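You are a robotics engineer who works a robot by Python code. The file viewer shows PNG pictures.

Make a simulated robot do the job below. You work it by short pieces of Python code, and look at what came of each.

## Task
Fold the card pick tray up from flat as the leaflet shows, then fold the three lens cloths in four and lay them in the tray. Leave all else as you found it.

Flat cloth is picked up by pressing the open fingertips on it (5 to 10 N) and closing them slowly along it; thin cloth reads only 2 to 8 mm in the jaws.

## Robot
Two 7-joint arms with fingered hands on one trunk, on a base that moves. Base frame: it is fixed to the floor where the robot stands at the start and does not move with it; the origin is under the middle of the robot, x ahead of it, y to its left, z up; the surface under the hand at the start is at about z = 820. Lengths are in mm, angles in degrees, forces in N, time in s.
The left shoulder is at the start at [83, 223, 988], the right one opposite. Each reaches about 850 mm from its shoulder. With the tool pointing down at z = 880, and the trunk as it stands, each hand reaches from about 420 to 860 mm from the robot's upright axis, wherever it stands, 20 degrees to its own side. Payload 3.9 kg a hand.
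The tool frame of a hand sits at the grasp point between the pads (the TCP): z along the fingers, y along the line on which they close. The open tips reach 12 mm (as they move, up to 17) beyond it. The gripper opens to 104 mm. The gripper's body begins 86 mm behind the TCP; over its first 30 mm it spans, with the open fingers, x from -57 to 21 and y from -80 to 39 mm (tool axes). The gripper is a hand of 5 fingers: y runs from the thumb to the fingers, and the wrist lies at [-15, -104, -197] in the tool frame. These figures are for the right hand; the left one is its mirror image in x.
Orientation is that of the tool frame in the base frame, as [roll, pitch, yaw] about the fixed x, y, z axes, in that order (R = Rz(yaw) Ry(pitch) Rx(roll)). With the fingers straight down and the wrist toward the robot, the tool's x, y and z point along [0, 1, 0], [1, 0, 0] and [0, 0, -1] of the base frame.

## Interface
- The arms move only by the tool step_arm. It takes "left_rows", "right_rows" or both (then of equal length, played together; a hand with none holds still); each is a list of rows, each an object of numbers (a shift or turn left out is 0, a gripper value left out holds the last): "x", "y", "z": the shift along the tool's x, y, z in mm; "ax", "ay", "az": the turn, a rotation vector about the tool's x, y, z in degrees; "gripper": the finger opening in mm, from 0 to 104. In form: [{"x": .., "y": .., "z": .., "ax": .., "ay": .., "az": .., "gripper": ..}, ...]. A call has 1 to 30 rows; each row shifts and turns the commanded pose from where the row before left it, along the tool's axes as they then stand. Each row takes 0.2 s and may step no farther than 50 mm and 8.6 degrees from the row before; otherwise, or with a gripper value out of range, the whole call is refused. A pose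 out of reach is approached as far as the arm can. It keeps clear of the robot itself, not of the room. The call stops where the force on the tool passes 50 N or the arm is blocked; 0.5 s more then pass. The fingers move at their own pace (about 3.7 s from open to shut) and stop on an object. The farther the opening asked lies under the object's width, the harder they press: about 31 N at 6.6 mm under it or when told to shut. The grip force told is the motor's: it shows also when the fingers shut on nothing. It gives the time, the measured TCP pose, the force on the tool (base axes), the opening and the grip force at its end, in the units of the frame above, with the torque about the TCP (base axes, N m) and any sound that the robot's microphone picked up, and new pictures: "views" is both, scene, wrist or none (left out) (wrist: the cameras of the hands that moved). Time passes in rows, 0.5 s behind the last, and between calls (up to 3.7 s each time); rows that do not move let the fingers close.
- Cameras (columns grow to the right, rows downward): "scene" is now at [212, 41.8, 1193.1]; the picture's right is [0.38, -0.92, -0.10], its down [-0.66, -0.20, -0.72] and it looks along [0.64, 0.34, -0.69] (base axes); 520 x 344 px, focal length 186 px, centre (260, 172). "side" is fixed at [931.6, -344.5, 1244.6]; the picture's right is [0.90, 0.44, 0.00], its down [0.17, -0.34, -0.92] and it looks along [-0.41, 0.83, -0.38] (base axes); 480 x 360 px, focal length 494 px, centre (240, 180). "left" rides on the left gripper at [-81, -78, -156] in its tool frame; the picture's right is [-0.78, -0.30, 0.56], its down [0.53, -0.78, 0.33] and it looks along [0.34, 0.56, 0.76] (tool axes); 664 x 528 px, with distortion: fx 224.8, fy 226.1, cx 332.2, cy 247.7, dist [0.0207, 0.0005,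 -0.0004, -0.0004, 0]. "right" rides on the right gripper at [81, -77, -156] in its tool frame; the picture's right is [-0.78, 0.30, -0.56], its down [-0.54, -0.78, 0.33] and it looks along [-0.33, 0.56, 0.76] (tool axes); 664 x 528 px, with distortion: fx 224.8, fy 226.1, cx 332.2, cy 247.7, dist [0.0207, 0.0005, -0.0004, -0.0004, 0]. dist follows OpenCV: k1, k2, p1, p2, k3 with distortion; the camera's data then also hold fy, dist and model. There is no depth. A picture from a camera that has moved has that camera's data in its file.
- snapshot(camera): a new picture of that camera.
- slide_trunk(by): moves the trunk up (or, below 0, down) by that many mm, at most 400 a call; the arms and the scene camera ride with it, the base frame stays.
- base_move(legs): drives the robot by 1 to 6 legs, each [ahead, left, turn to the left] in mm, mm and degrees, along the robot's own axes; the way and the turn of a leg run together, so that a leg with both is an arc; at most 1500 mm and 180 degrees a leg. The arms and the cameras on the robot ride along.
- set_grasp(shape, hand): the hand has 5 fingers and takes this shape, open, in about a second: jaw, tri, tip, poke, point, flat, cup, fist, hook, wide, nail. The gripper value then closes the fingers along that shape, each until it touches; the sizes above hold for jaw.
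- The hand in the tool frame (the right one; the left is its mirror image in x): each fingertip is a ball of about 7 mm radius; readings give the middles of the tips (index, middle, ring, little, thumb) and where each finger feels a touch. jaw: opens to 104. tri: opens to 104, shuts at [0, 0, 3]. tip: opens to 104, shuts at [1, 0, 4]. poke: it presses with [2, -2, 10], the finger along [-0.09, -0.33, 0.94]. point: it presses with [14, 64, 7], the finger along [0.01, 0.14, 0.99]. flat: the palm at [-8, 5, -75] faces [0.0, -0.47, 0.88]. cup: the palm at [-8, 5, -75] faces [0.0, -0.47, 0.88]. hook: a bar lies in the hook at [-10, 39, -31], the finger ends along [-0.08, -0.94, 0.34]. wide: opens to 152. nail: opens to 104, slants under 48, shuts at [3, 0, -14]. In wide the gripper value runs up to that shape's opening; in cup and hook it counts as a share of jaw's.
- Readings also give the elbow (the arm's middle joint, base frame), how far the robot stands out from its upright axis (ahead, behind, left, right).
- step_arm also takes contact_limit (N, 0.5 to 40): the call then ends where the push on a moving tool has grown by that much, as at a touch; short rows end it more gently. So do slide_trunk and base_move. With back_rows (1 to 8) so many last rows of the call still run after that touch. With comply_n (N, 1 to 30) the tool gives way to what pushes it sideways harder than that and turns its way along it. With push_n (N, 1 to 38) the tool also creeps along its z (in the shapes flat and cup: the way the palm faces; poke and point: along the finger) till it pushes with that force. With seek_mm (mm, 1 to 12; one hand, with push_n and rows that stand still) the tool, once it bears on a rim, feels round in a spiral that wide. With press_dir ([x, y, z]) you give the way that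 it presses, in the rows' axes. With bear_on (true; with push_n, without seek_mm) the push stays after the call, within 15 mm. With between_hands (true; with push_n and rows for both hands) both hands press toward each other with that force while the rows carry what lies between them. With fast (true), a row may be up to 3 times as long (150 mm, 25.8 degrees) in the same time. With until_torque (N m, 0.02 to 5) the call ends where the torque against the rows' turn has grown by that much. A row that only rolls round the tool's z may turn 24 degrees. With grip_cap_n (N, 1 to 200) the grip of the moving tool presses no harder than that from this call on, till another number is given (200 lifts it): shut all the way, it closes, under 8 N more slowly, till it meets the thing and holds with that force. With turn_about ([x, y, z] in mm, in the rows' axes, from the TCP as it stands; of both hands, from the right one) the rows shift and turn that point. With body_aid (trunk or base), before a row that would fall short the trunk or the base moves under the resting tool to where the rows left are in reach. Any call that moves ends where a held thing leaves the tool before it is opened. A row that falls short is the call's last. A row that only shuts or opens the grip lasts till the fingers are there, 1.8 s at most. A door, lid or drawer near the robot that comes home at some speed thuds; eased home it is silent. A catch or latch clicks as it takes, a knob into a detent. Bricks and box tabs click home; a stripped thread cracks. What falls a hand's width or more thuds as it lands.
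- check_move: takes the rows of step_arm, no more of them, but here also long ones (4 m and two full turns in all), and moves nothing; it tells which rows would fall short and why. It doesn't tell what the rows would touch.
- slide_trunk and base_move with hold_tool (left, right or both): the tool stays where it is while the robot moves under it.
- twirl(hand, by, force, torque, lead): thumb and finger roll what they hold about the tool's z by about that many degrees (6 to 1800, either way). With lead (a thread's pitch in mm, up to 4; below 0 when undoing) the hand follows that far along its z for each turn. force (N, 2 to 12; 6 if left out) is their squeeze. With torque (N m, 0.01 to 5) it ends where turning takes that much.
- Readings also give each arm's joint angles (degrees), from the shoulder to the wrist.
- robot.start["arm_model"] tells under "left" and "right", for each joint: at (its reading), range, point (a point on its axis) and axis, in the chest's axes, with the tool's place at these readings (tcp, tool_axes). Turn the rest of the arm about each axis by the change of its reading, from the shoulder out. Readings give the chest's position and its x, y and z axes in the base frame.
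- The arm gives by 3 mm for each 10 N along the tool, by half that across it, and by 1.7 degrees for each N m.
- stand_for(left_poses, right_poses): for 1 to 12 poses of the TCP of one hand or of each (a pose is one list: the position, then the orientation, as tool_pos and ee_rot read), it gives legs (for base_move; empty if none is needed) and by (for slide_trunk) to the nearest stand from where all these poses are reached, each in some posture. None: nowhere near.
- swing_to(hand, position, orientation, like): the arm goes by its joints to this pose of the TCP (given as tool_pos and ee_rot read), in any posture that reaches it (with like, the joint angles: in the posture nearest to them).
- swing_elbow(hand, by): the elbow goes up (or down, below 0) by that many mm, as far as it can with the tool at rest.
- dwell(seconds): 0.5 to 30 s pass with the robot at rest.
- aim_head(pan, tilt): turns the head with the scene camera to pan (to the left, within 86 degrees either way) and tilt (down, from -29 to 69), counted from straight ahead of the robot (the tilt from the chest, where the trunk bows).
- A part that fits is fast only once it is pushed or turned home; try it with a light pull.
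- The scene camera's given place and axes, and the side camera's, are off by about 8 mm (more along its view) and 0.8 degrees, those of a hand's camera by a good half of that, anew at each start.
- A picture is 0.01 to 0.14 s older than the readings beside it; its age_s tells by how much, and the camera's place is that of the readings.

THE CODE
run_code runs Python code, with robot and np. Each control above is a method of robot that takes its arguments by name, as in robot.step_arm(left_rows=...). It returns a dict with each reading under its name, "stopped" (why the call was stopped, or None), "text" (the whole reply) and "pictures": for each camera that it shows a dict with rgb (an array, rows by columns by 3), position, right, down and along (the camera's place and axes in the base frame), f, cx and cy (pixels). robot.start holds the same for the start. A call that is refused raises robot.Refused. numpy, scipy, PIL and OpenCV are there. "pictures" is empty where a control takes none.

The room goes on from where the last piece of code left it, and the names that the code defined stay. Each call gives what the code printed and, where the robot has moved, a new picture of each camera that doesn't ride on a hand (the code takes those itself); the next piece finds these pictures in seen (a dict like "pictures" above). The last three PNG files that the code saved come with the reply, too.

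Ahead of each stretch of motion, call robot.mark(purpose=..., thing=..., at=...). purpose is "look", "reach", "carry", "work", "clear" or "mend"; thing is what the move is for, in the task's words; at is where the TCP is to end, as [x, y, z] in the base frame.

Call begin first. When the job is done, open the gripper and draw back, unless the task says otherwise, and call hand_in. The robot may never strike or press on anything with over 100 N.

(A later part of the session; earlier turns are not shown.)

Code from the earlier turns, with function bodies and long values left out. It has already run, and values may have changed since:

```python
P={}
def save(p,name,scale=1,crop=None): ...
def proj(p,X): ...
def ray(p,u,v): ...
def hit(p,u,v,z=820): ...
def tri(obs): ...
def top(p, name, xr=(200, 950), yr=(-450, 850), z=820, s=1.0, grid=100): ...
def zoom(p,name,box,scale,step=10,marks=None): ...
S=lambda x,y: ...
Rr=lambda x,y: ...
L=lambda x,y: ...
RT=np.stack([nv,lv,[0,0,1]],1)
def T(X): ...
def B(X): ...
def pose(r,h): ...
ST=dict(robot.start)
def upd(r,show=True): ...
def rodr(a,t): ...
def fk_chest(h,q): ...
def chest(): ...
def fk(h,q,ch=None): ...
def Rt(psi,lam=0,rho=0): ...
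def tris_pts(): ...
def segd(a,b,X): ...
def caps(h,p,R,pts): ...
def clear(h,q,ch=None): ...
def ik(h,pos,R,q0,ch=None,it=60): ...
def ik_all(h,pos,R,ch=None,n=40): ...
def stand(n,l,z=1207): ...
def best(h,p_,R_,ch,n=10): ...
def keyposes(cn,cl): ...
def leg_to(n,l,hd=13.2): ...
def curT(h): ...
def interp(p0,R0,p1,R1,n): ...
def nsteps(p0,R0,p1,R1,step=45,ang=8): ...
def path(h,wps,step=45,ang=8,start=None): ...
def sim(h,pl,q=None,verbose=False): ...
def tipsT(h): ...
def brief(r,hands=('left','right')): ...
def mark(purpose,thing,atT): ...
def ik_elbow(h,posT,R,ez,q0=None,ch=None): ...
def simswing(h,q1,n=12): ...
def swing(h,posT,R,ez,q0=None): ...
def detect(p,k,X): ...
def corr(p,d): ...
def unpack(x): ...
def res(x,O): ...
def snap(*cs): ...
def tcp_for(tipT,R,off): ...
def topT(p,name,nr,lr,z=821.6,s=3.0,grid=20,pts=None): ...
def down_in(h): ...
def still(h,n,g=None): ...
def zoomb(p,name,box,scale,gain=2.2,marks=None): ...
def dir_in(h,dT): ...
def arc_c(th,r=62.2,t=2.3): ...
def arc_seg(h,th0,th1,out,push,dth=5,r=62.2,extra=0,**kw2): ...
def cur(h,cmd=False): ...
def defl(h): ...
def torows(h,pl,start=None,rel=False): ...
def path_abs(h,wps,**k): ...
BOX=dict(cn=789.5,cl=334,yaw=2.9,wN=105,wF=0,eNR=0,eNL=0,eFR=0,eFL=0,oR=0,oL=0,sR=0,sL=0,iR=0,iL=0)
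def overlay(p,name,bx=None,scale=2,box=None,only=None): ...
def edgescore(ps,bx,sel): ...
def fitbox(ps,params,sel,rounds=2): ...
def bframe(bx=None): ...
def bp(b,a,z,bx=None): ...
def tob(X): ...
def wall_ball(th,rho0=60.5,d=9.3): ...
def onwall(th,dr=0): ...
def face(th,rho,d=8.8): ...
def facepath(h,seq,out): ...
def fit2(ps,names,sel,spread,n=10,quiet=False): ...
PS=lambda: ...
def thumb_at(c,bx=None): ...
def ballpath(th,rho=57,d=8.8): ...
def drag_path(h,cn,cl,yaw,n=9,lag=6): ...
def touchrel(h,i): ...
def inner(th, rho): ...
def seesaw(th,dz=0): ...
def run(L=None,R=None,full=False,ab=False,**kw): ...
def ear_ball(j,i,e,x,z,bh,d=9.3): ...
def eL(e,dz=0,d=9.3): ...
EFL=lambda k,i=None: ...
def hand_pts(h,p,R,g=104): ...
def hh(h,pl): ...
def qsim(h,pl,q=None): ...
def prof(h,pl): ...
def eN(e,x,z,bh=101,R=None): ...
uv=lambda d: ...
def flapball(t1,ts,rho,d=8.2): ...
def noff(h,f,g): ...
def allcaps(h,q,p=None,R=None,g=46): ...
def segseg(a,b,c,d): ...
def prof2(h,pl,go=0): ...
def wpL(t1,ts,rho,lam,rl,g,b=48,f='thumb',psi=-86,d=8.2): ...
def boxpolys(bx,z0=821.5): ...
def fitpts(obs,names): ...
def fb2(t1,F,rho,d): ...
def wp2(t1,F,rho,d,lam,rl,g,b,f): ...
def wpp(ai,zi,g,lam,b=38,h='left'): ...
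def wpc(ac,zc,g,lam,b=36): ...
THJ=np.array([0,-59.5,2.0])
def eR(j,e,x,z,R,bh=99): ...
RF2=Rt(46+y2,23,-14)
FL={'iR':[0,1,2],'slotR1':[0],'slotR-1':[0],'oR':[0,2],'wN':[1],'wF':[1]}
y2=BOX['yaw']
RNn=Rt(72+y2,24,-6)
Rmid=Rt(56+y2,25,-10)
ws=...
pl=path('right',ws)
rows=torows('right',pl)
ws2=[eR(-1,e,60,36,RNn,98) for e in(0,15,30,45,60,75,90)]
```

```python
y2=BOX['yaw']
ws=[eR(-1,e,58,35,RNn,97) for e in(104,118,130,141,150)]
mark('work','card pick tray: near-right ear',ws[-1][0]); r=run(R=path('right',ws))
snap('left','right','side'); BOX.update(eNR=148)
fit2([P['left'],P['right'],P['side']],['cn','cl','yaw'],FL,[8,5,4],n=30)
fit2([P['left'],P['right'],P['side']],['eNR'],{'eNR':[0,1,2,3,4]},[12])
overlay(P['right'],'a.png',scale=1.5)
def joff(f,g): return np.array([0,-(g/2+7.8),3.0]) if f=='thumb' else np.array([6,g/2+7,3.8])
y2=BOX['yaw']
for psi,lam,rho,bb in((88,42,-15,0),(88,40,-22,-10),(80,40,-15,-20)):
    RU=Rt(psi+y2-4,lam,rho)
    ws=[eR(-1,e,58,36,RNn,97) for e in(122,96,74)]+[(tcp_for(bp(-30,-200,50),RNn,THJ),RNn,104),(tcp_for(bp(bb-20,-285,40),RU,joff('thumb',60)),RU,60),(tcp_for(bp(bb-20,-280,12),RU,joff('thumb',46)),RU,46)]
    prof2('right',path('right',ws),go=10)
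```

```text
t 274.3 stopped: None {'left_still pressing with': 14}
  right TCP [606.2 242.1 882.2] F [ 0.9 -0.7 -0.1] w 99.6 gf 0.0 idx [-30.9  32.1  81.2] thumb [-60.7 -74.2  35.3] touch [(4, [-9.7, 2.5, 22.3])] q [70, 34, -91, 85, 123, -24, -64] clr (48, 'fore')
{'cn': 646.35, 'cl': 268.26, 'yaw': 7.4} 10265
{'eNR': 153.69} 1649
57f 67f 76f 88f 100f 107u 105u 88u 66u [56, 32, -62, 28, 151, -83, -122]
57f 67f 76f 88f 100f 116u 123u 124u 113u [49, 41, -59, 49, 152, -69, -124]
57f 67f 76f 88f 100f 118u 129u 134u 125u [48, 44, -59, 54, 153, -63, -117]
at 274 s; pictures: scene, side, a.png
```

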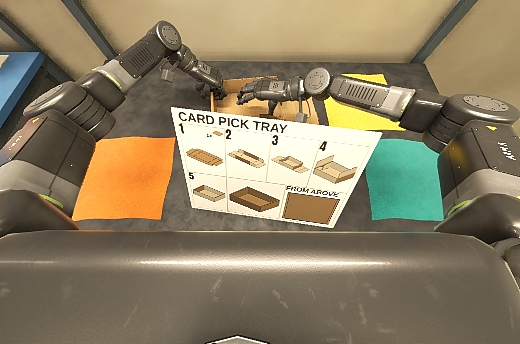

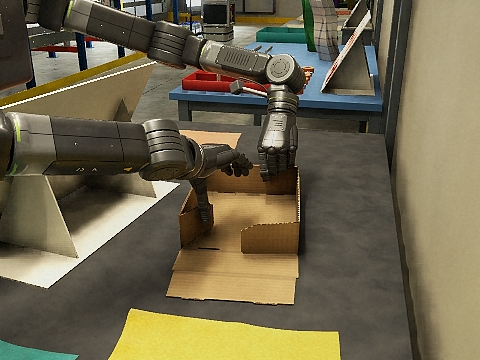

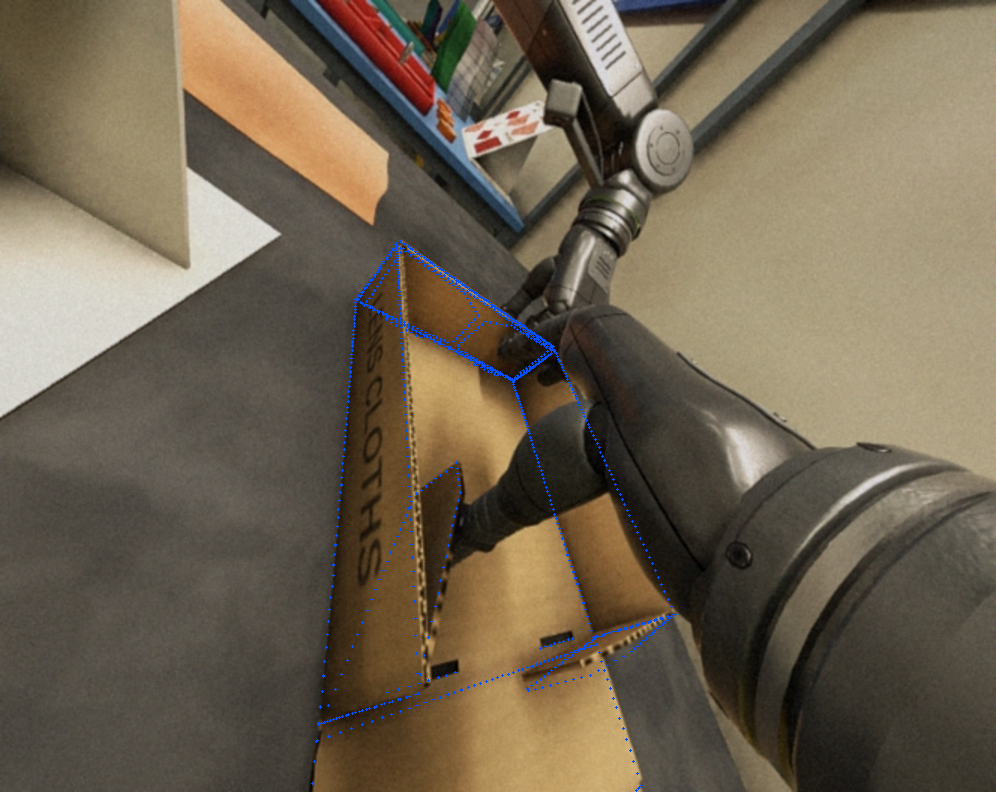

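```python
RU=Rt(84+y2-4,40,-17)
ws=[eR(-1,e,58,36,RNn,97) for e in(122,96,74)]+[(tcp_for(bp(-30,-200,50),RNn,THJ),RNn,80),(tcp_for(bp(-25,-285,40),RU,joff('thumb',60)),RU,60),(tcp_for(bp(-25,-282,13),RU,joff('thumb',60)),RU,60,2)]
pR=path('right',ws); prof2('right',pR,go=10)
mark('reach','card pick tray: right end wall',ws[-1][0]); r=run(R=pR)
pl0,Rl0=curT('left'),cur('left')[1]; Xp=(tipsT('left')[0]+tipsT('left')[4])/2; C,Bv,Av=bframe()
rot=rodr(Bv,np.radians(-15)); print(rot@(-Av))
rotB=RT@rot@RT.T; pl1=pl0+[0,0,7]
pL=path('left',[(pl1,Rl0,0,2),(Xp+[0,0,7.5]+rot@(pl0-Xp),rotB@Rl0,0,5)]); prof2('left',pL,go=60)
mark('work','card pick tray: tilt it by the left end wall',T(pL[-1][0])); r=run(L=pL)
snap('left','right','side'); save(P['right'],'a.png'); save(P['left'],'b.png')
```

```text
57f 67f 76f 88f 100f 113u 118u 116u 112u 107u [51, 41, -60, 48, 151, -68, -119]
t 276.7 stopped: None {'left_still pressing with': 14}
  right TCP [658.   12.4 862.2] F [ 0.5 -0.2 -0.2] w 60.1 gf 0.1 idx [ -19.8 -222.8   59.9] thumb [ -25.6 -282.5   14.6] touch [] q [47, 38, -48, 48, 141, -70, -115] clr (104, 'upper')
[ 0.12440699 -0.95788079  0.25881905]
94f 95f 99f 102f 106f 109f 110u [63, 27, -61, 46, 111, -73, -86]
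t 278.6 stopped: None {}
  left TCP [671.2 389.2 855.4] F [0.6 0.1 1.5] w 3.9 gf 31.3 idx [ 35.6 111.9  50.1] thumb [ 40.1 131.6  45.2] touch [(0, [4.0, 5.0, -6.9]), (1, [1.1, -7.8, -26.5]), (4, [2.7, -6.2, -4.2])] q [63, 26, -60, 46, 110, -73, -86] clr (108, 'upper')
at 279 s; pictures: scene, side, a.png, b.png
```

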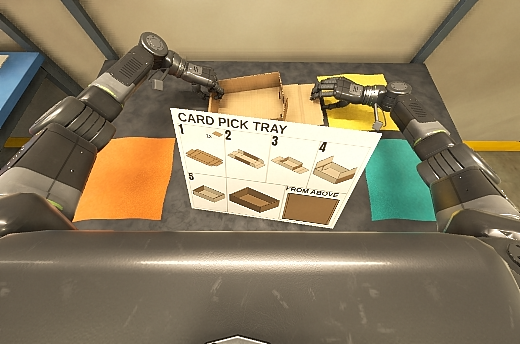

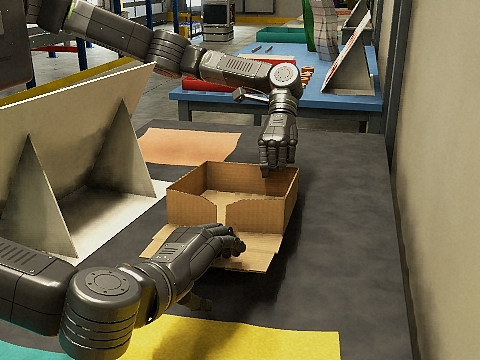

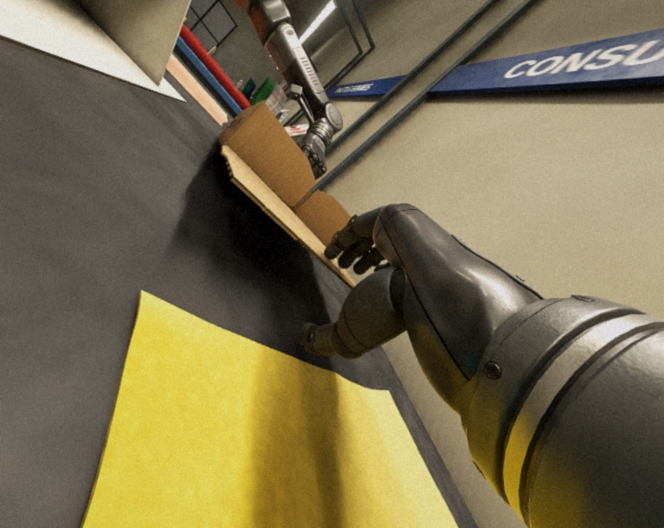

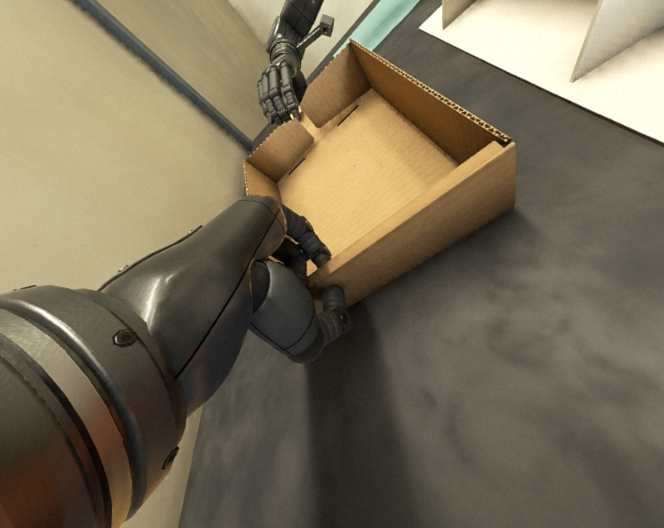

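```python
_bp2=boxpolys
def boxpolys(bx,z0=821.5):
    out=_bp2(bx,z0); t=bx.get('pitch',0)
    if t:
        C,Bv,Av=bframe(bx); H=C+124*Av; Rm=rodr(Bv,-np.radians(t)); out={k:[H+Rm@(p-H) for p in v] for k,v in out.items()}
    return out
BOX.update(pitch=8,yaw=2,cn=636,eFR=83,eNR=84)
obs=[('side','iR',1,(266,271)),('side','iR',2,(141,256)),('side','wN',1,(206,161)),('side','wF',1,(298,168)),('side','wF',2,(284,201)),('side','wN',2,(168,190)),('left','wN',1,(514,141)),('left','wN',2,(351,40)),('left','oL',3,(516,206)),('left','wF',2,(244,163))]
fitpts(obs,['cn','cl','yaw','pitch','oR'])
overlay(P['right'],'a.png',scale=3,box=(180,80,440,380)); overlay(P['side'],'b.png',scale=4,box=(120,140,320,340))
bpz=boxpolys(BOX); print([tob(x).tolist() for x in bpz['iR']],[tob(x).tolist() for x in tipsT('right')])
```

```text
{'cn': 634.44, 'cl': 268.02, 'yaw': 1.32, 'pitch': 8.49, 'oR': -0.6}
[[0.1, -0.2], [-1.8, 0.2], [-1.3, -0.8], [0.7, -0.7], [1.5, -1.8], [-2.1, -1.3], [-0.2, -2.0], [0.6, 1.0], [-0.6, 2.5], [-0.1, 0.9]]
[[94.5, -190.6, 46.2], [91.0, -250.1, 54.5], [-91.0, -250.1, 54.5], [-94.5, -190.6, 46.2]] [[16.7, -224.0, 59.7], [32.5, -228.6, 63.4], [46.4, -234.2, 70.4], [56.0, -244.8, 83.8], [17.2, -284.0, 14.3]]
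at 279 s; pictures: a.png, b.png
```

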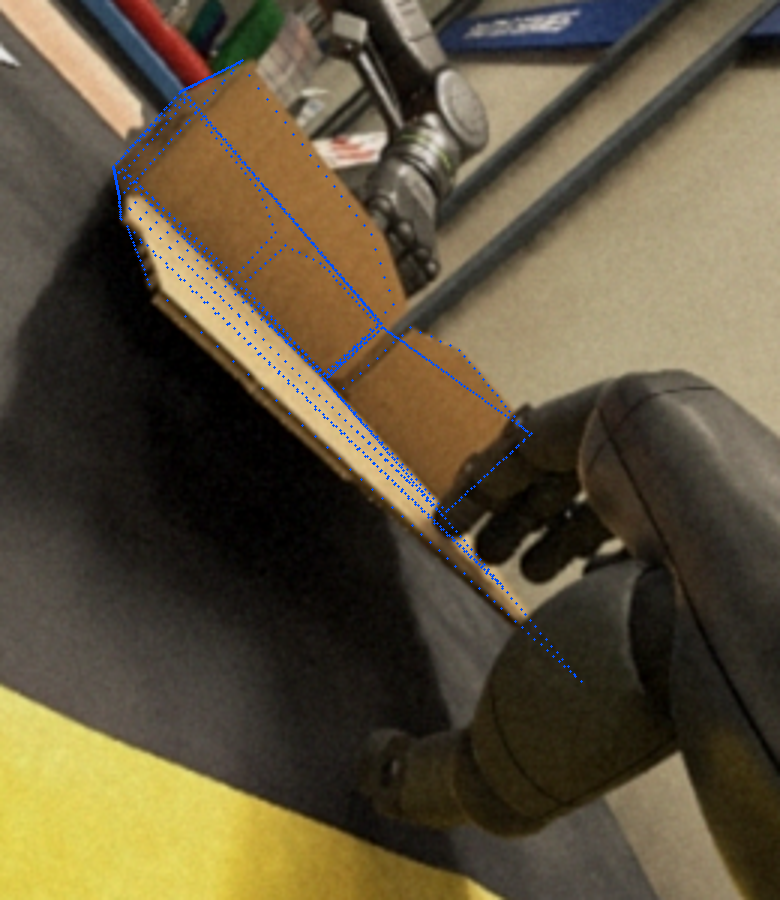

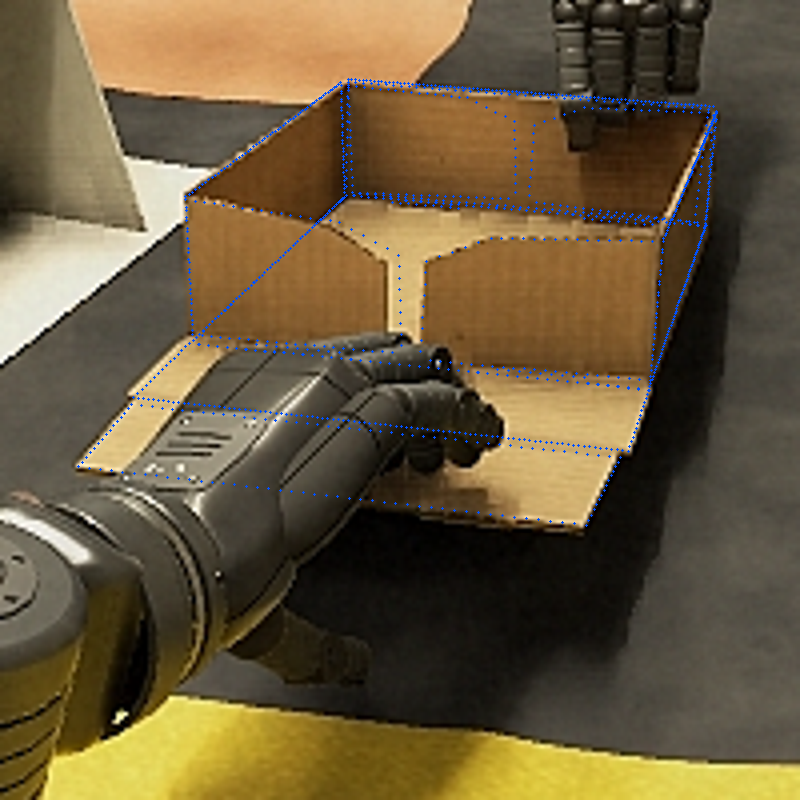

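```python
C,Bv,Av=bframe(); y2=BOX['yaw']; RU=Rt(86+y2,42,-17)
pR=path('right',[(tcp_for(bp(12,-235,21),RU,joff('thumb',60)),RU,60,4)]); prof2('right',pR,go=10)
pl1,Rl1=curT('left'),cur('left')[1]; Xp=(tipsT('left')[0]+tipsT('left')[4])/2
rot=rodr(Bv,np.radians(14)); rotB=RT@rot@RT.T; pl2=Xp+rot@(pl1-Xp)
pL=path('left',[(pl1,Rl1,0,2),(pl2,rotB@Rl1,0,4)])
mark('work','card pick tray: right flap onto the right thumb',T(pR[-1][0])); r=run(L=pL,R=pR)
pl2,Rl2=curT('left'),cur('left')[1]
mark('clear','card pick tray: left end wall',pl2+[0,0,60])
r=run(L=path('left',[(pl2+[0,0,2],Rl2,16,2),(pl2+[0,0,8],Rl2,24),(pl2+[0,0,62]-Av*10,Rl2,40,2)]))
snap('left','right','side'); save(P['right'],'a.png'); save(P['left'],'b.png')
```

```text
105u 105u 105u 104u [44, 38, -49, 58, 142, -63, -112]
t 280.2 stopped: None {}
  left TCP [671.6 392.1 854.6] F [ 0.3 -0.1  1.9] w 4.4 gf 30.8 idx [ 35.9 114.3  47.7] thumb [ 39.  134.1  48.1] touch [(0, [4.1, 6.3, -4.2]), (1, [0.6, -1.7, -27.1]), (4, [-0.4, -3.7, -0.6])] q [67, 26, -67, 51, 100, -72, -75] clr (98, 'fore')
  right TCP [651.9  59.8 869.1] F [ 0.3 -1.1 -0.5] w 60.6 gf 0.0 idx [  10.9 -176.8   68. ] thumb [  10.9 -235.6   19.5] touch [(4, [-6.9, -9.6, 16.3])] q [44, 38, -47, 57, 140, -63, -111] clr (103, 'upper')
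t 283.2 stopped: None {}
  left TCP [670.  382.3 916.2] F [ 0.4 -0.3  0. ] w 40.6 gf 0.0 idx [ 36.5  86.4 107.8] thumb [ 37.7 140.9 111.2] touch [] q [72, 28, -68, 58, 101, -75, -68] clr (107, 'fore')
at 283 s; pictures: scene, side, a.png, b.png
```

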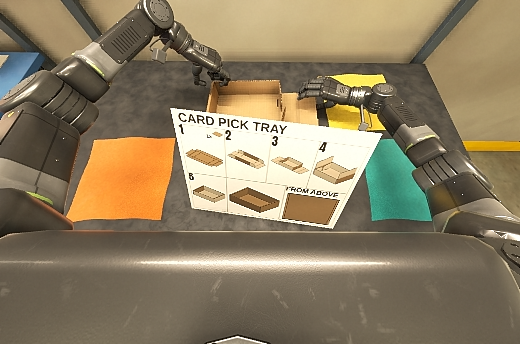

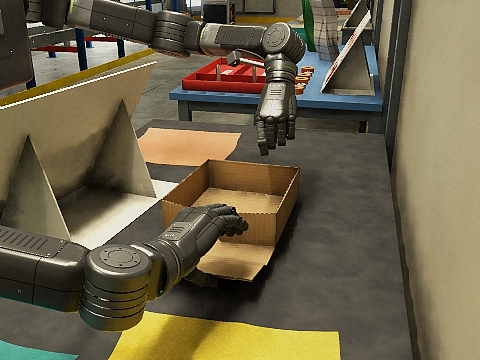

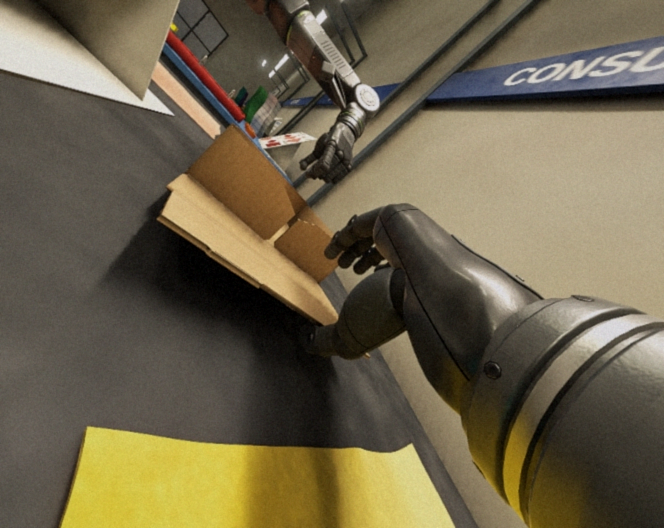

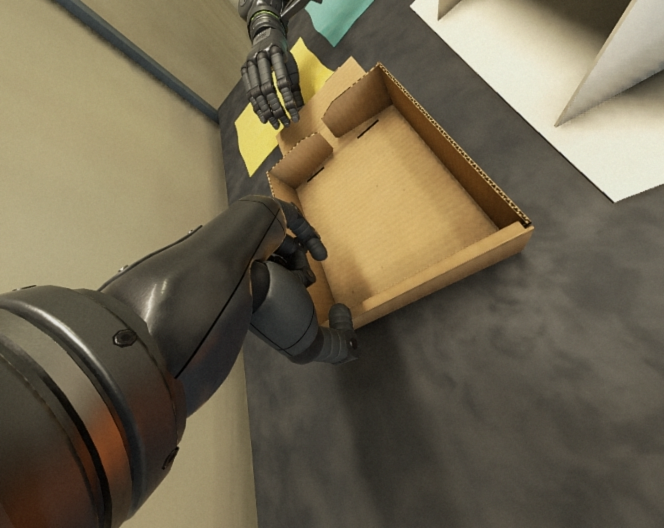

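```python
BOX.update(pitch=4,yaw=-1,cn=630,oR=3)
obs=[('side','iR',1,(251,281)),('side','wN',1,(208,160)),('side','wF',1,(300,168)),('side','wF',2,(276,213)),('side','wN',2,(162,199)),('left','wN',1,(531,222)),('left','wN',2,(380,63)),('left','oL',3,(521,253)),('left','wF',2,(268,172)),('right','iR',2,(158,218)),('right','wN',2,(229,124))]
fitpts(obs,['cn','cl','yaw','pitch','oR']); y2=BOX['yaw']
r=robot.set_grasp(shape='jaw',hand='left'); upd(r,False)
RH=Rt(-75+y2,0,0); t=bp(-5,45,11)
pl=path('left',[(bp(10,60,95),RH,50,3),(bp(-5,45,45),RH,50,4),(t+[0,0,10],RH,50,2)]); prof2('left',pl,go=60)
mark('reach','card pick tray: hold its floor',t); r=run(L=pl)
r=run(L=still('left',8),push_n=24,press_dir=down_in('left'),bear_on=True)
snap('left','right','side'); BOX.update(pitch=0,oR=10,sR=5,iR=5)
fit2([P['left'],P['right'],P['side']],['cn','cl','yaw'],{'slotR1':[0],'slotR-1':[0],'wN':[1,2],'wF':[1,2],'oL':[1]},[6,6,3],n=30)
print([tob(x).tolist() for x in tipsT('right')],ST['right_touch'])
overlay(P['right'],'a.png',scale=1.5); overlay(P['left'],'b.png',scale=1.5); overlay(P['side'],'c.png',scale=2)
```

```text
{'cn': 629.34, 'cl': 277.71, 'yaw': -1.65, 'pitch': 2.8, 'oR': 7.1}
[[2.2, -0.8], [-1.4, -1.2], [-0.7, -0.5], [1.8, -0.1], [-0.1, 0.5], [-0.0, 0.2], [-1.7, 1.4], [-0.4, -1.1], [-1.6, 3.0], [-1.5, -1.0], [0.4, -0.1]]
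103f 88c 75c 72c 71c 71c 72f 72f 73f [63, 30, -72, 74, 91, -57, -45]
t 286.3 stopped: None {}
  left TCP [625.6 323.1 842.6] F [0.3 0.2 0.4] w 49.7 gf 0.1 idx [-2.7 12.7 17.1] thumb [-13.3  77.3  18.6] touch [] q [63, 30, -72, 74, 91, -57, -45] clr (72, 'fore')
t 288.5 stopped: None {'left_still pressing with': 24}
  left TCP [626.7 321.5 834.7] F [-2.8  3.  24.3] w 50.7 gf 0.1 idx [-1.6 12.   8.6] thumb [-13.1  76.5  10.3] touch [(0, [-4.0, -2.1, -5.9]), (1, [-2.2, 0.1, -9.5]), (4, [-4.7, 2.9, -8.4])] q [62, 29, -72, 72, 91, -56, -46] clr (71, 'fore')
{'cn': 628.01, 'cl': 275.89, 'yaw': -2.08} 10736
[[26.5, -183.5, 68.9], [42.5, -187.3, 72.5], [56.7, -192.2, 79.3], [67.0, -202.7, 92.3], [30.7, -241.8, 19.9]] [None, None, None, None, [-0.8, -35.1, -10.6]]
at 288 s; pictures: scene, side, a.png, b.png, c.png
```

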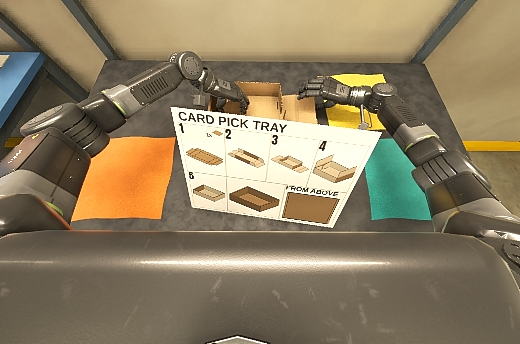

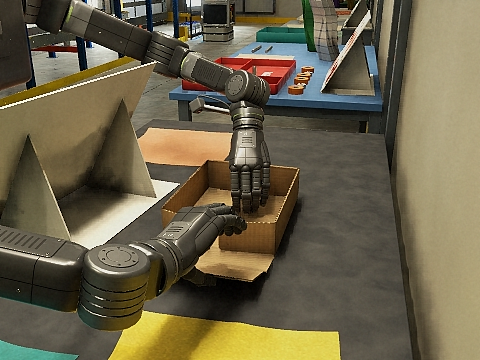

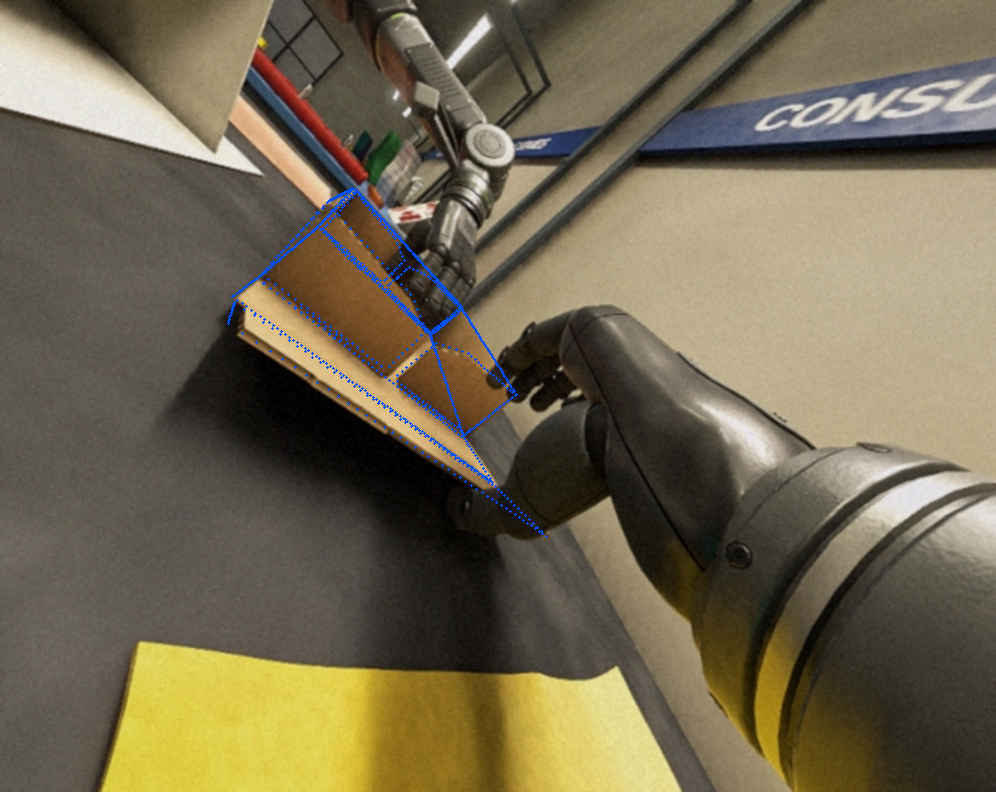

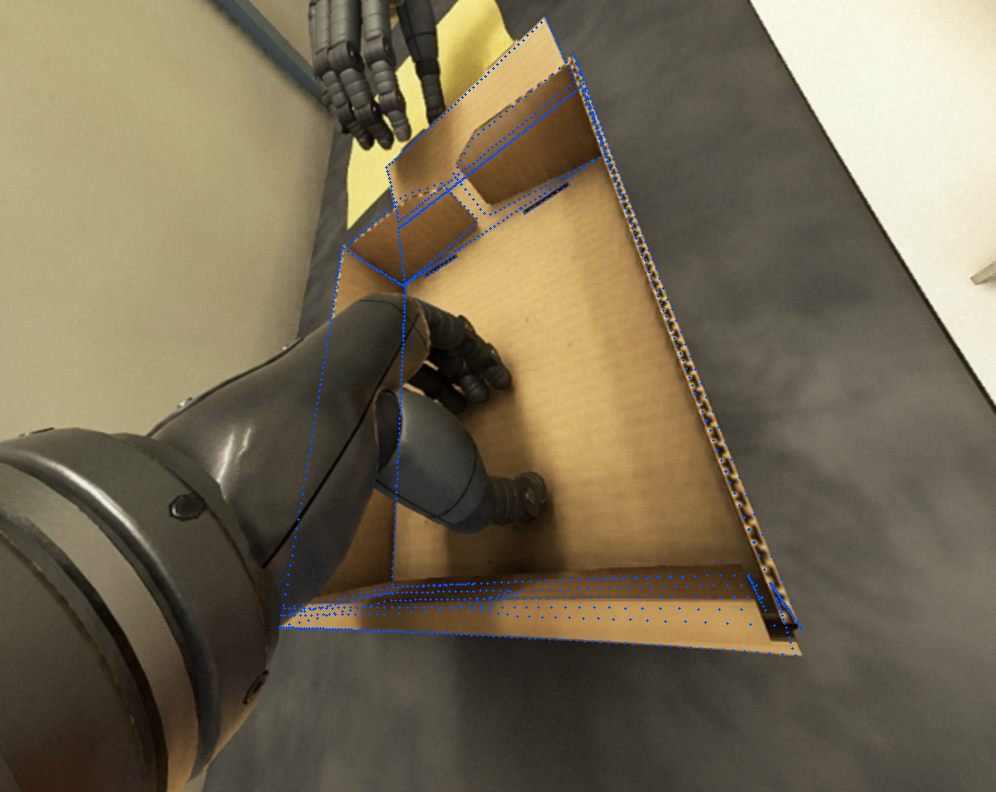

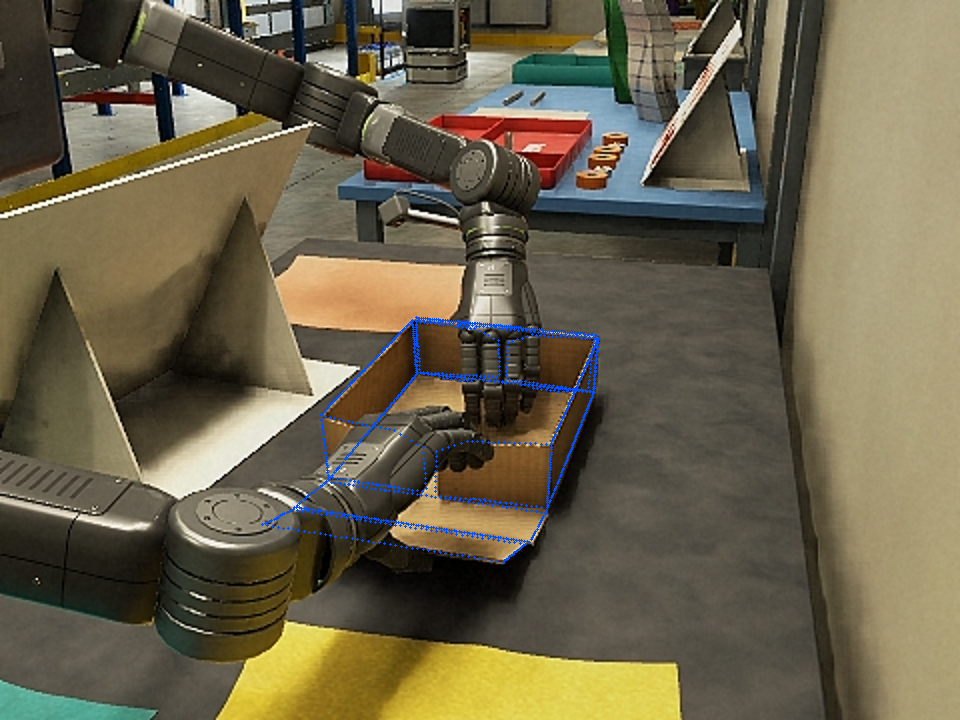

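```python
y2=BOX['yaw']
def wR(az,lam,rl,g,b,f='thumb',psi=90):
    R=Rt(psi+y2,lam,rl); return (tcp_for(bp(b,-az[0],az[1]),R,joff(f,g)),R,g)
A=[wR(flapball(t1,ts,rho),lam,rl,g,b) for t1,ts,rho,lam,rl,g,b in((17,13,48,42,-17,60,29),(23,16,46,42,-16,60,26),(29,16,43,42,-15,58,22),(36,15,40,41,-14,56,18),(43,14,37,40,-12,54,14),(51,13,34,39,-10,52,10),(59,12,31,38,-8,50,6),(67,11,29,37,-6,48,3),(75,10,27,36,-4,46,0),(82,10,26,35,-2,44,-3),(87,10,25,35,0,44,-5))]
Bp=[wR(fb2(92,F,32,8.4),lam,0,44,-5) for F,lam in((108,35),(120,34),(132,33),(143,33),(153,33),(160,32))]
Cp=[wR(fb2(91,162,32,8.4),31,0,g,-5) for g in(39,34,29,24,19,14,9,6,6)]+[wR(fb2(90,F,52,8.2),lam,0,6,-10,'idx') for F,lam in((165,20),(169,11),(174,3),(179,-5),(183,-12))]
prof2('right',path('right',A+Bp+Cp),go=50)
mark('work','card pick tray: right end wall up',A[-1][0]); r=run(R=path('right',A))
snap('left','right','side'); BOX.update(oR=87,sR=5,iR=5,eFR=88,eNR=88); print(T(ST['left_wrist_force']))
overlay(P['right'],'a.png',scale=1.5); overlay(P['left'],'b.png',scale=1.5)
```

```text
109u 111u 113u 114u 113u 109u 104u 98u 91u 84u 76u 71u 68u 64u 61u 58u 56u 57u 58u 58u 59u 60u 61u 62u 62u 62u 60u 57u 55u 52u 46u[43 idx-idx] 41u[38 palm-palm] 37u[27 palm-palm] [81, 20, -90, 69, 99, -64, -44]
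t 292.0 stopped: None {'left_still pressing with': 24}
  right TCP [620.2 167.1 934.8] F [-0.  -1.8 -0.5] w 46.0 gf 0.1 idx [ -9.2 -83.6 126.7] thumb [  -4.2 -132.9   92.9] touch [(4, [0.2, 6.7, -0.1])] q [58, 34, -61, 68, 133, -61, -83] clr (76, 'upper')
[-3.2  4.  24.5]
at 292 s; pictures: scene, side, a.png, b.png
```

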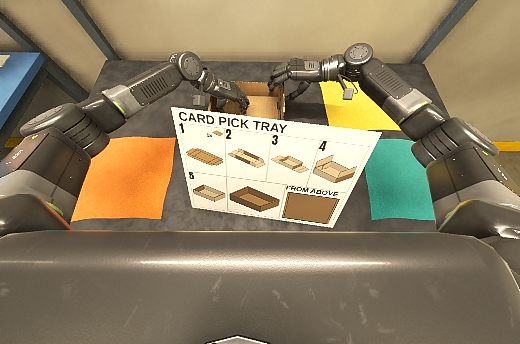

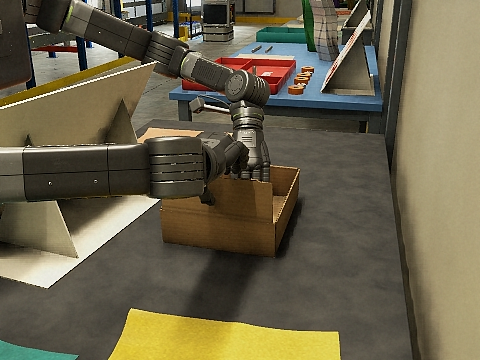

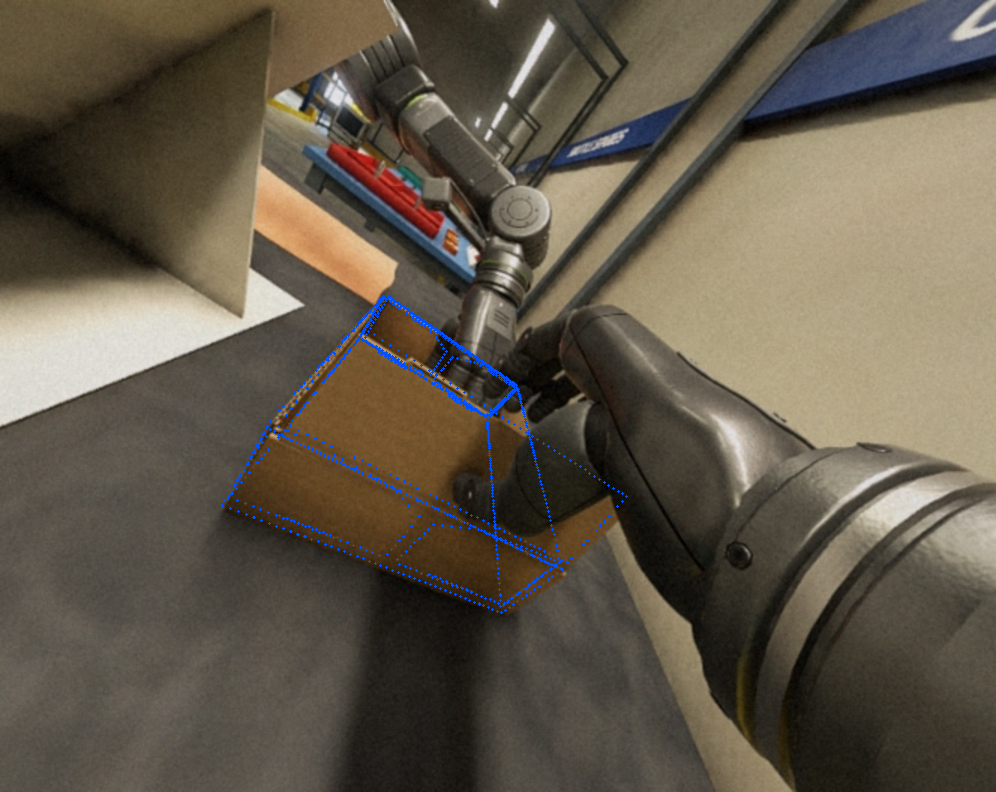

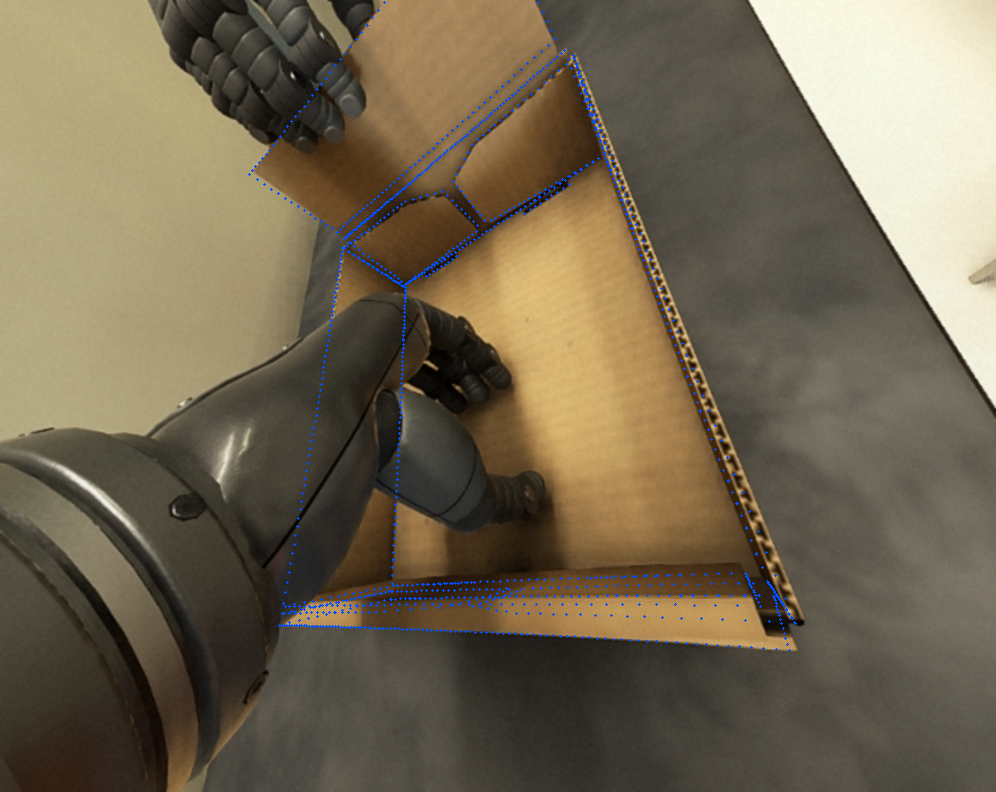

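```python
mark('work','card pick tray: right inner flap over',Bp[-1][0]); r=run(R=path('right',Bp))
snap('left','right','side'); BOX.update(oR=92,sR=68,iR=0); print(T(ST['left_wrist_force']),[tob(x).tolist() for x in tipsT('right')])
fit2([P['left'],P['right'],P['side']],['oR','sR'],{'iR':[0,1,2],'oR':[0,1,2]},[5,8],n=20)
overlay(P['right'],'a.png',scale=2.5,box=(120,170,480,450),only=['oR','sR','iR']); overlay(P['left'],'b.png',scale=2.5,box=(130,0,470,260),only=['oR','sR','iR'])
```

```text
t 293.9 stopped: None {'left_still pressing with': 24}
  right TCP [620.7 205.1 923.9] F [-0.2 -2.7  3.7] w 40.8 gf 0.0 idx [-10.  -45.1 114.6] thumb [ -5.8 -89.3  87.2] touch [(4, [-3.0, 0.6, -9.2])] q [59, 30, -64, 69, 128, -57, -79] clr (57, 'upper')
[-2.3  3.  24.6] [[-10.0, -45.1, 114.6], [6.4, -43.3, 114.5], [23.2, -46.2, 118.0], [37.6, -50.8, 130.0], [-5.8, -89.3, 87.2]]
{'oR': 88.7, 'sR': 67.12} 8105
at 294 s; pictures: scene, side, a.png, b.png
```

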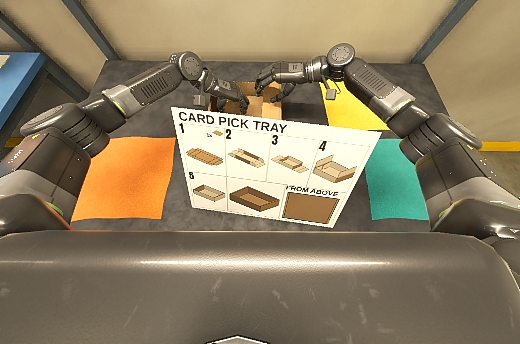

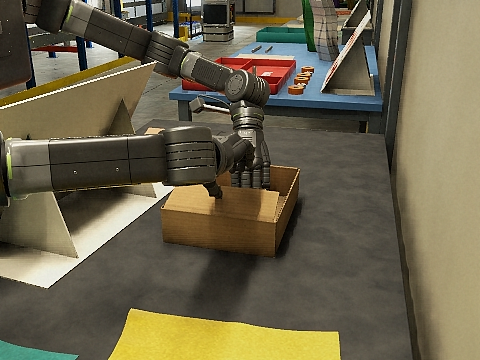

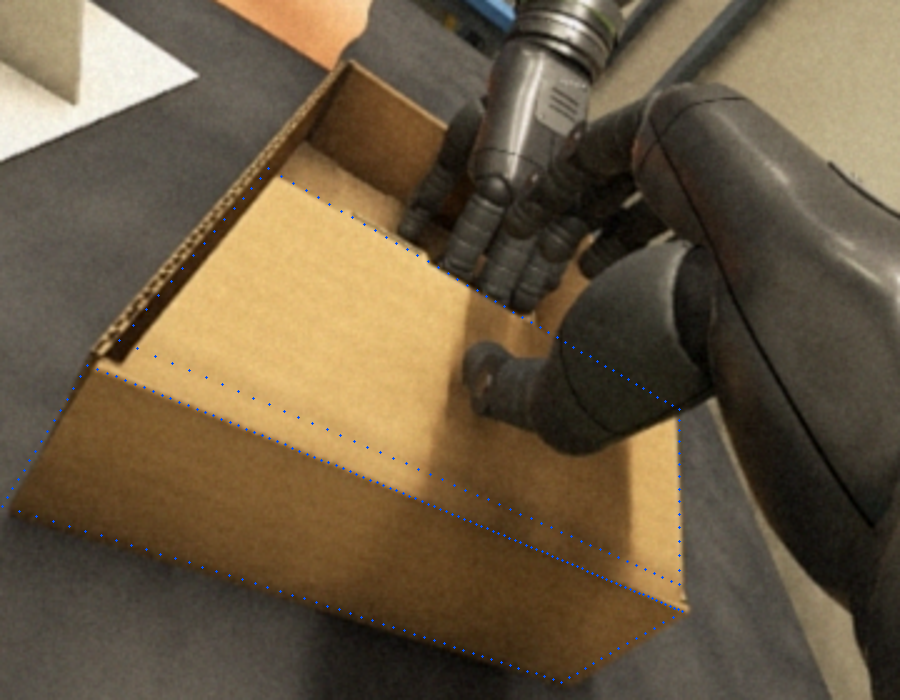

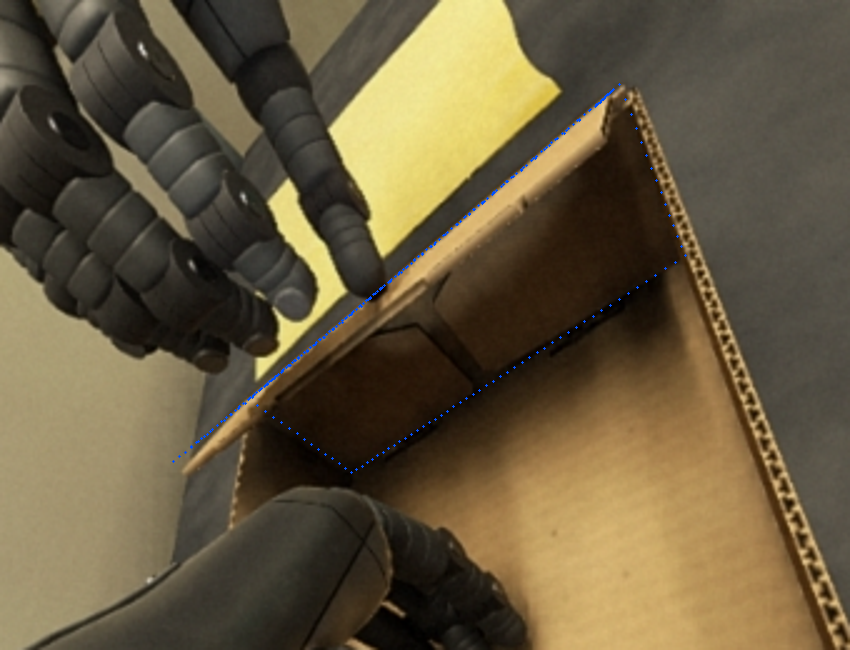

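```python
Cp=[wR(fb2(90,158,rho,8.4),lam,0,g,-5) for g,rho,lam in((39,34,32),(34,32,32),(29,30,32),(24,29,32),(19,28,32),(14,27,32),(9,27,31),(5,27,30),(5,27,28))]
pl=path('right',Cp); prof2('right',pl,go=50)
r=run(R=pl)
snap('left','right','side'); BOX.update(oR=87,sR=72,iR=0); print([tob(x).tolist() for x in tipsT('right')])
fit2([P['left'],P['right'],P['side']],['oR','sR'],{'iR':[0,1,2],'oR':[0,1,2]},[8,10],n=20)
overlay(P['right'],'a.png',scale=2.5,box=(120,170,480,450),only=['oR','sR','iR']); overlay(P['left'],'b.png',scale=2.5,box=(130,0,470,260),only=['oR','sR','iR'])
```

```text
58u 60u 61u 62u 64u 65u 65u 66u 65u [59, 32, -65, 69, 126, -58, -78]
t 295.9 stopped: stopped in row 9 (right hand): the held thing left the tool; the commanded pose is now the measured one {'left_still pressing with': 24, 'stopped in row 9 (right hand)': 'the held thing left the tool; the commanded pose is now the measured one'}
  right TCP [619.5 183.1 909.4] F [0.3 0.  3. ] w 14.0 gf 10.2 idx [-11.1 -81.   91.5] thumb [ -5.6 -93.6  88.6] touch [(0, [-1.8, 1.6, -5.7]), (4, [-4.5, 4.0, -6.8])] q [59, 32, -65, 68, 129, -58, -81] clr (65, 'upper')
[[-11.1, -81.0, 91.5], [6.3, -79.6, 92.6], [21.8, -83.0, 93.4], [37.0, -87.5, 104.5], [-5.6, -93.6, 88.6]]
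{'oR': 84.74, 'sR': 71.16} 8397
at 296 s; pictures: scene, side, a.png, b.png
```

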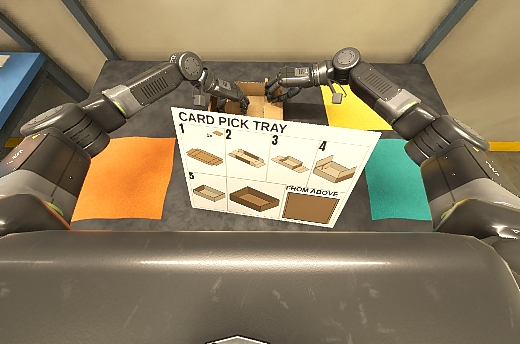

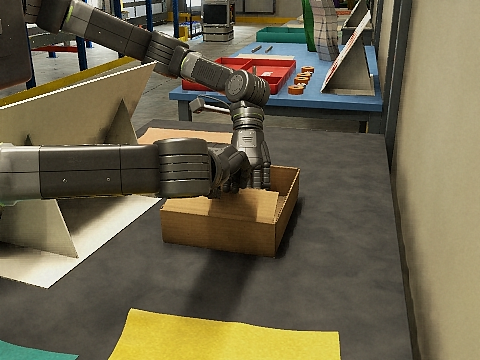

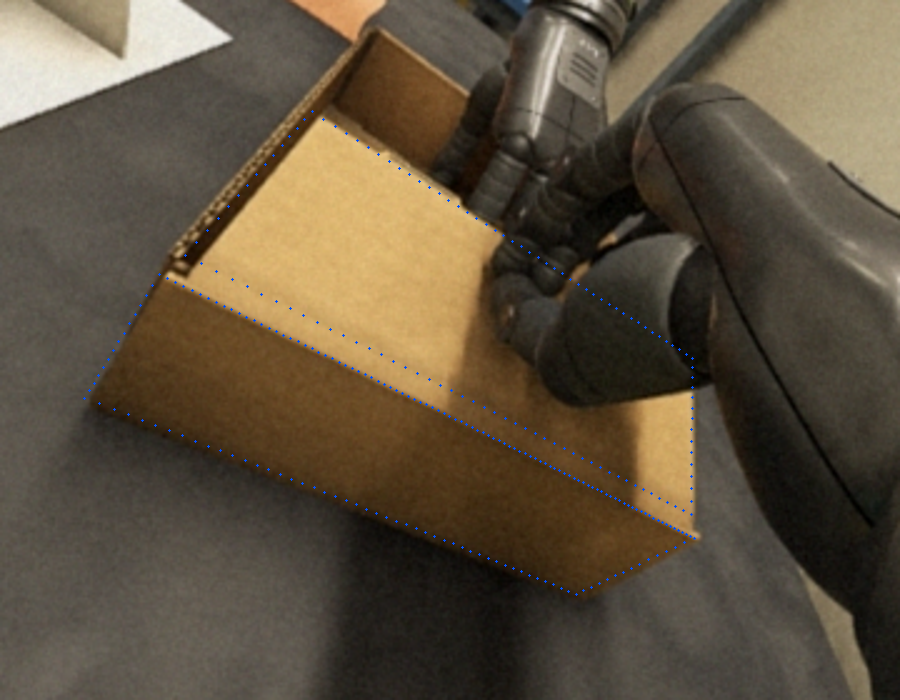

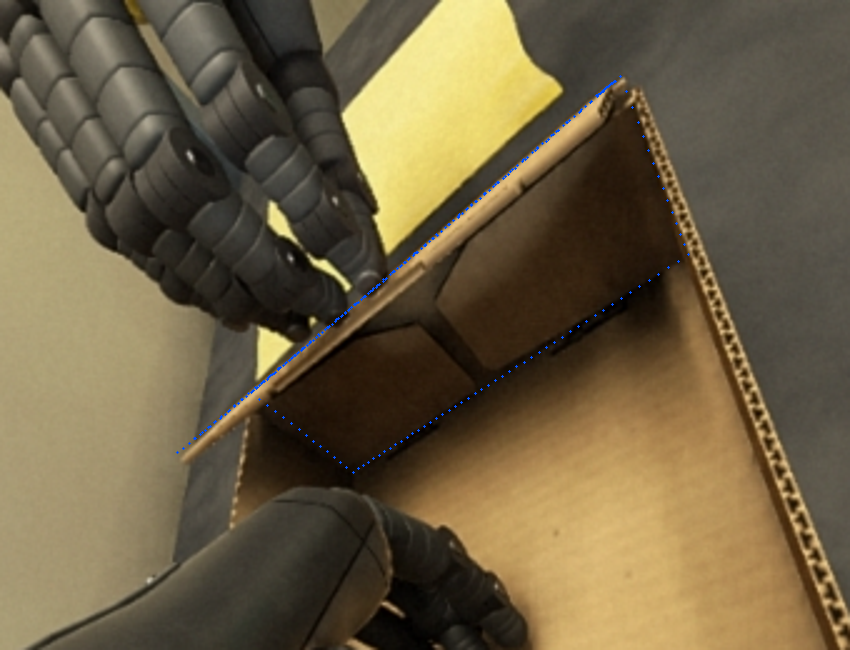

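```python
print(ST['right_fingertips'])
offI=np.array(ST['right_fingertips'][0])
def wI(az,lam,g,b,off,psi=90):
    R=Rt(psi+y2,lam,0); return (tcp_for(bp(b,-az[0],az[1]),R,off),R,g)
w=[wI(fb2(t1,F,54,8.2),lam,8,-11,offI+[0,dy,0]) for t1,F,lam,dy in((86,159,22,0),(86.5,162,14,1),(87,166,6,2),(87,171,-2,3),(87,176,-9,3),(87,181,-16,3))]
pl=path('right',w); prof2('right',pl,go=50)
r=run(R=pl)
snap('left','right','side'); BOX.update(oR=87,sR=94,iR=0); print([tob(x).tolist() for x in tipsT('right')],ST['right_fingertips'])
fit2([P['left'],P['right'],P['side']],['oR','sR'],{'iR':[0,1,2],'oR':[0,1,2]},[8,10],n=20)
overlay(P['right'],'a.png',scale=2.5,box=(120,170,480,450),only=['oR','sR','iR']); overlay(P['left'],'b.png',scale=2.5,box=(130,0,470,260),only=['oR','sR','iR'])
```

```text
[[5.9, 12.2, 3.0], [-11.5, 13.9, 2.8], [-27.0, 11.4, 0.4], [-42.2, 13.0, -11.5], [0.5, -0.1, -0.9]]
64u 63u 60u 55u 50u 46u[41 palm-palm] 42u[30 palm-palm] [83, 19, -93, 69, 99, -66, -42]
t 296.6 stopped: stopped in row 2 (right hand): the held thing left the tool; the commanded pose is now the measured one {'left_still pressing with': 24, 'stopped in row 2 (right hand)': 'the held thing left the tool; the commanded pose is now the measured one'}
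  right TCP [620.  183.1 910.9] F [0.2 0.1 2.5] w 7.8 gf 0.0 idx [-11.1 -81.2  90.6] thumb [ -5.1 -93.5  90.2] touch [(0, [-1.2, 1.5, -5.8])] q [63, 32, -69, 70, 123, -57, -74] clr (63, 'upper')
[[-11.1, -81.2, 90.6], [6.3, -83.5, 90.0], [22.5, -82.3, 93.9], [37.4, -84.7, 105.8], [-5.1, -93.5, 90.2]] [[6.4, 11.3, 3.7], [-11.0, 9.0, 3.3], [-27.2, 11.6, 0.2], [-42.0, 14.3, -11.7], [0.5, -0.1, -0.9]]
{'oR': 85.97, 'sR': 69.77} 8643
at 297 s; pictures: scene, side, a.png, b.png
```

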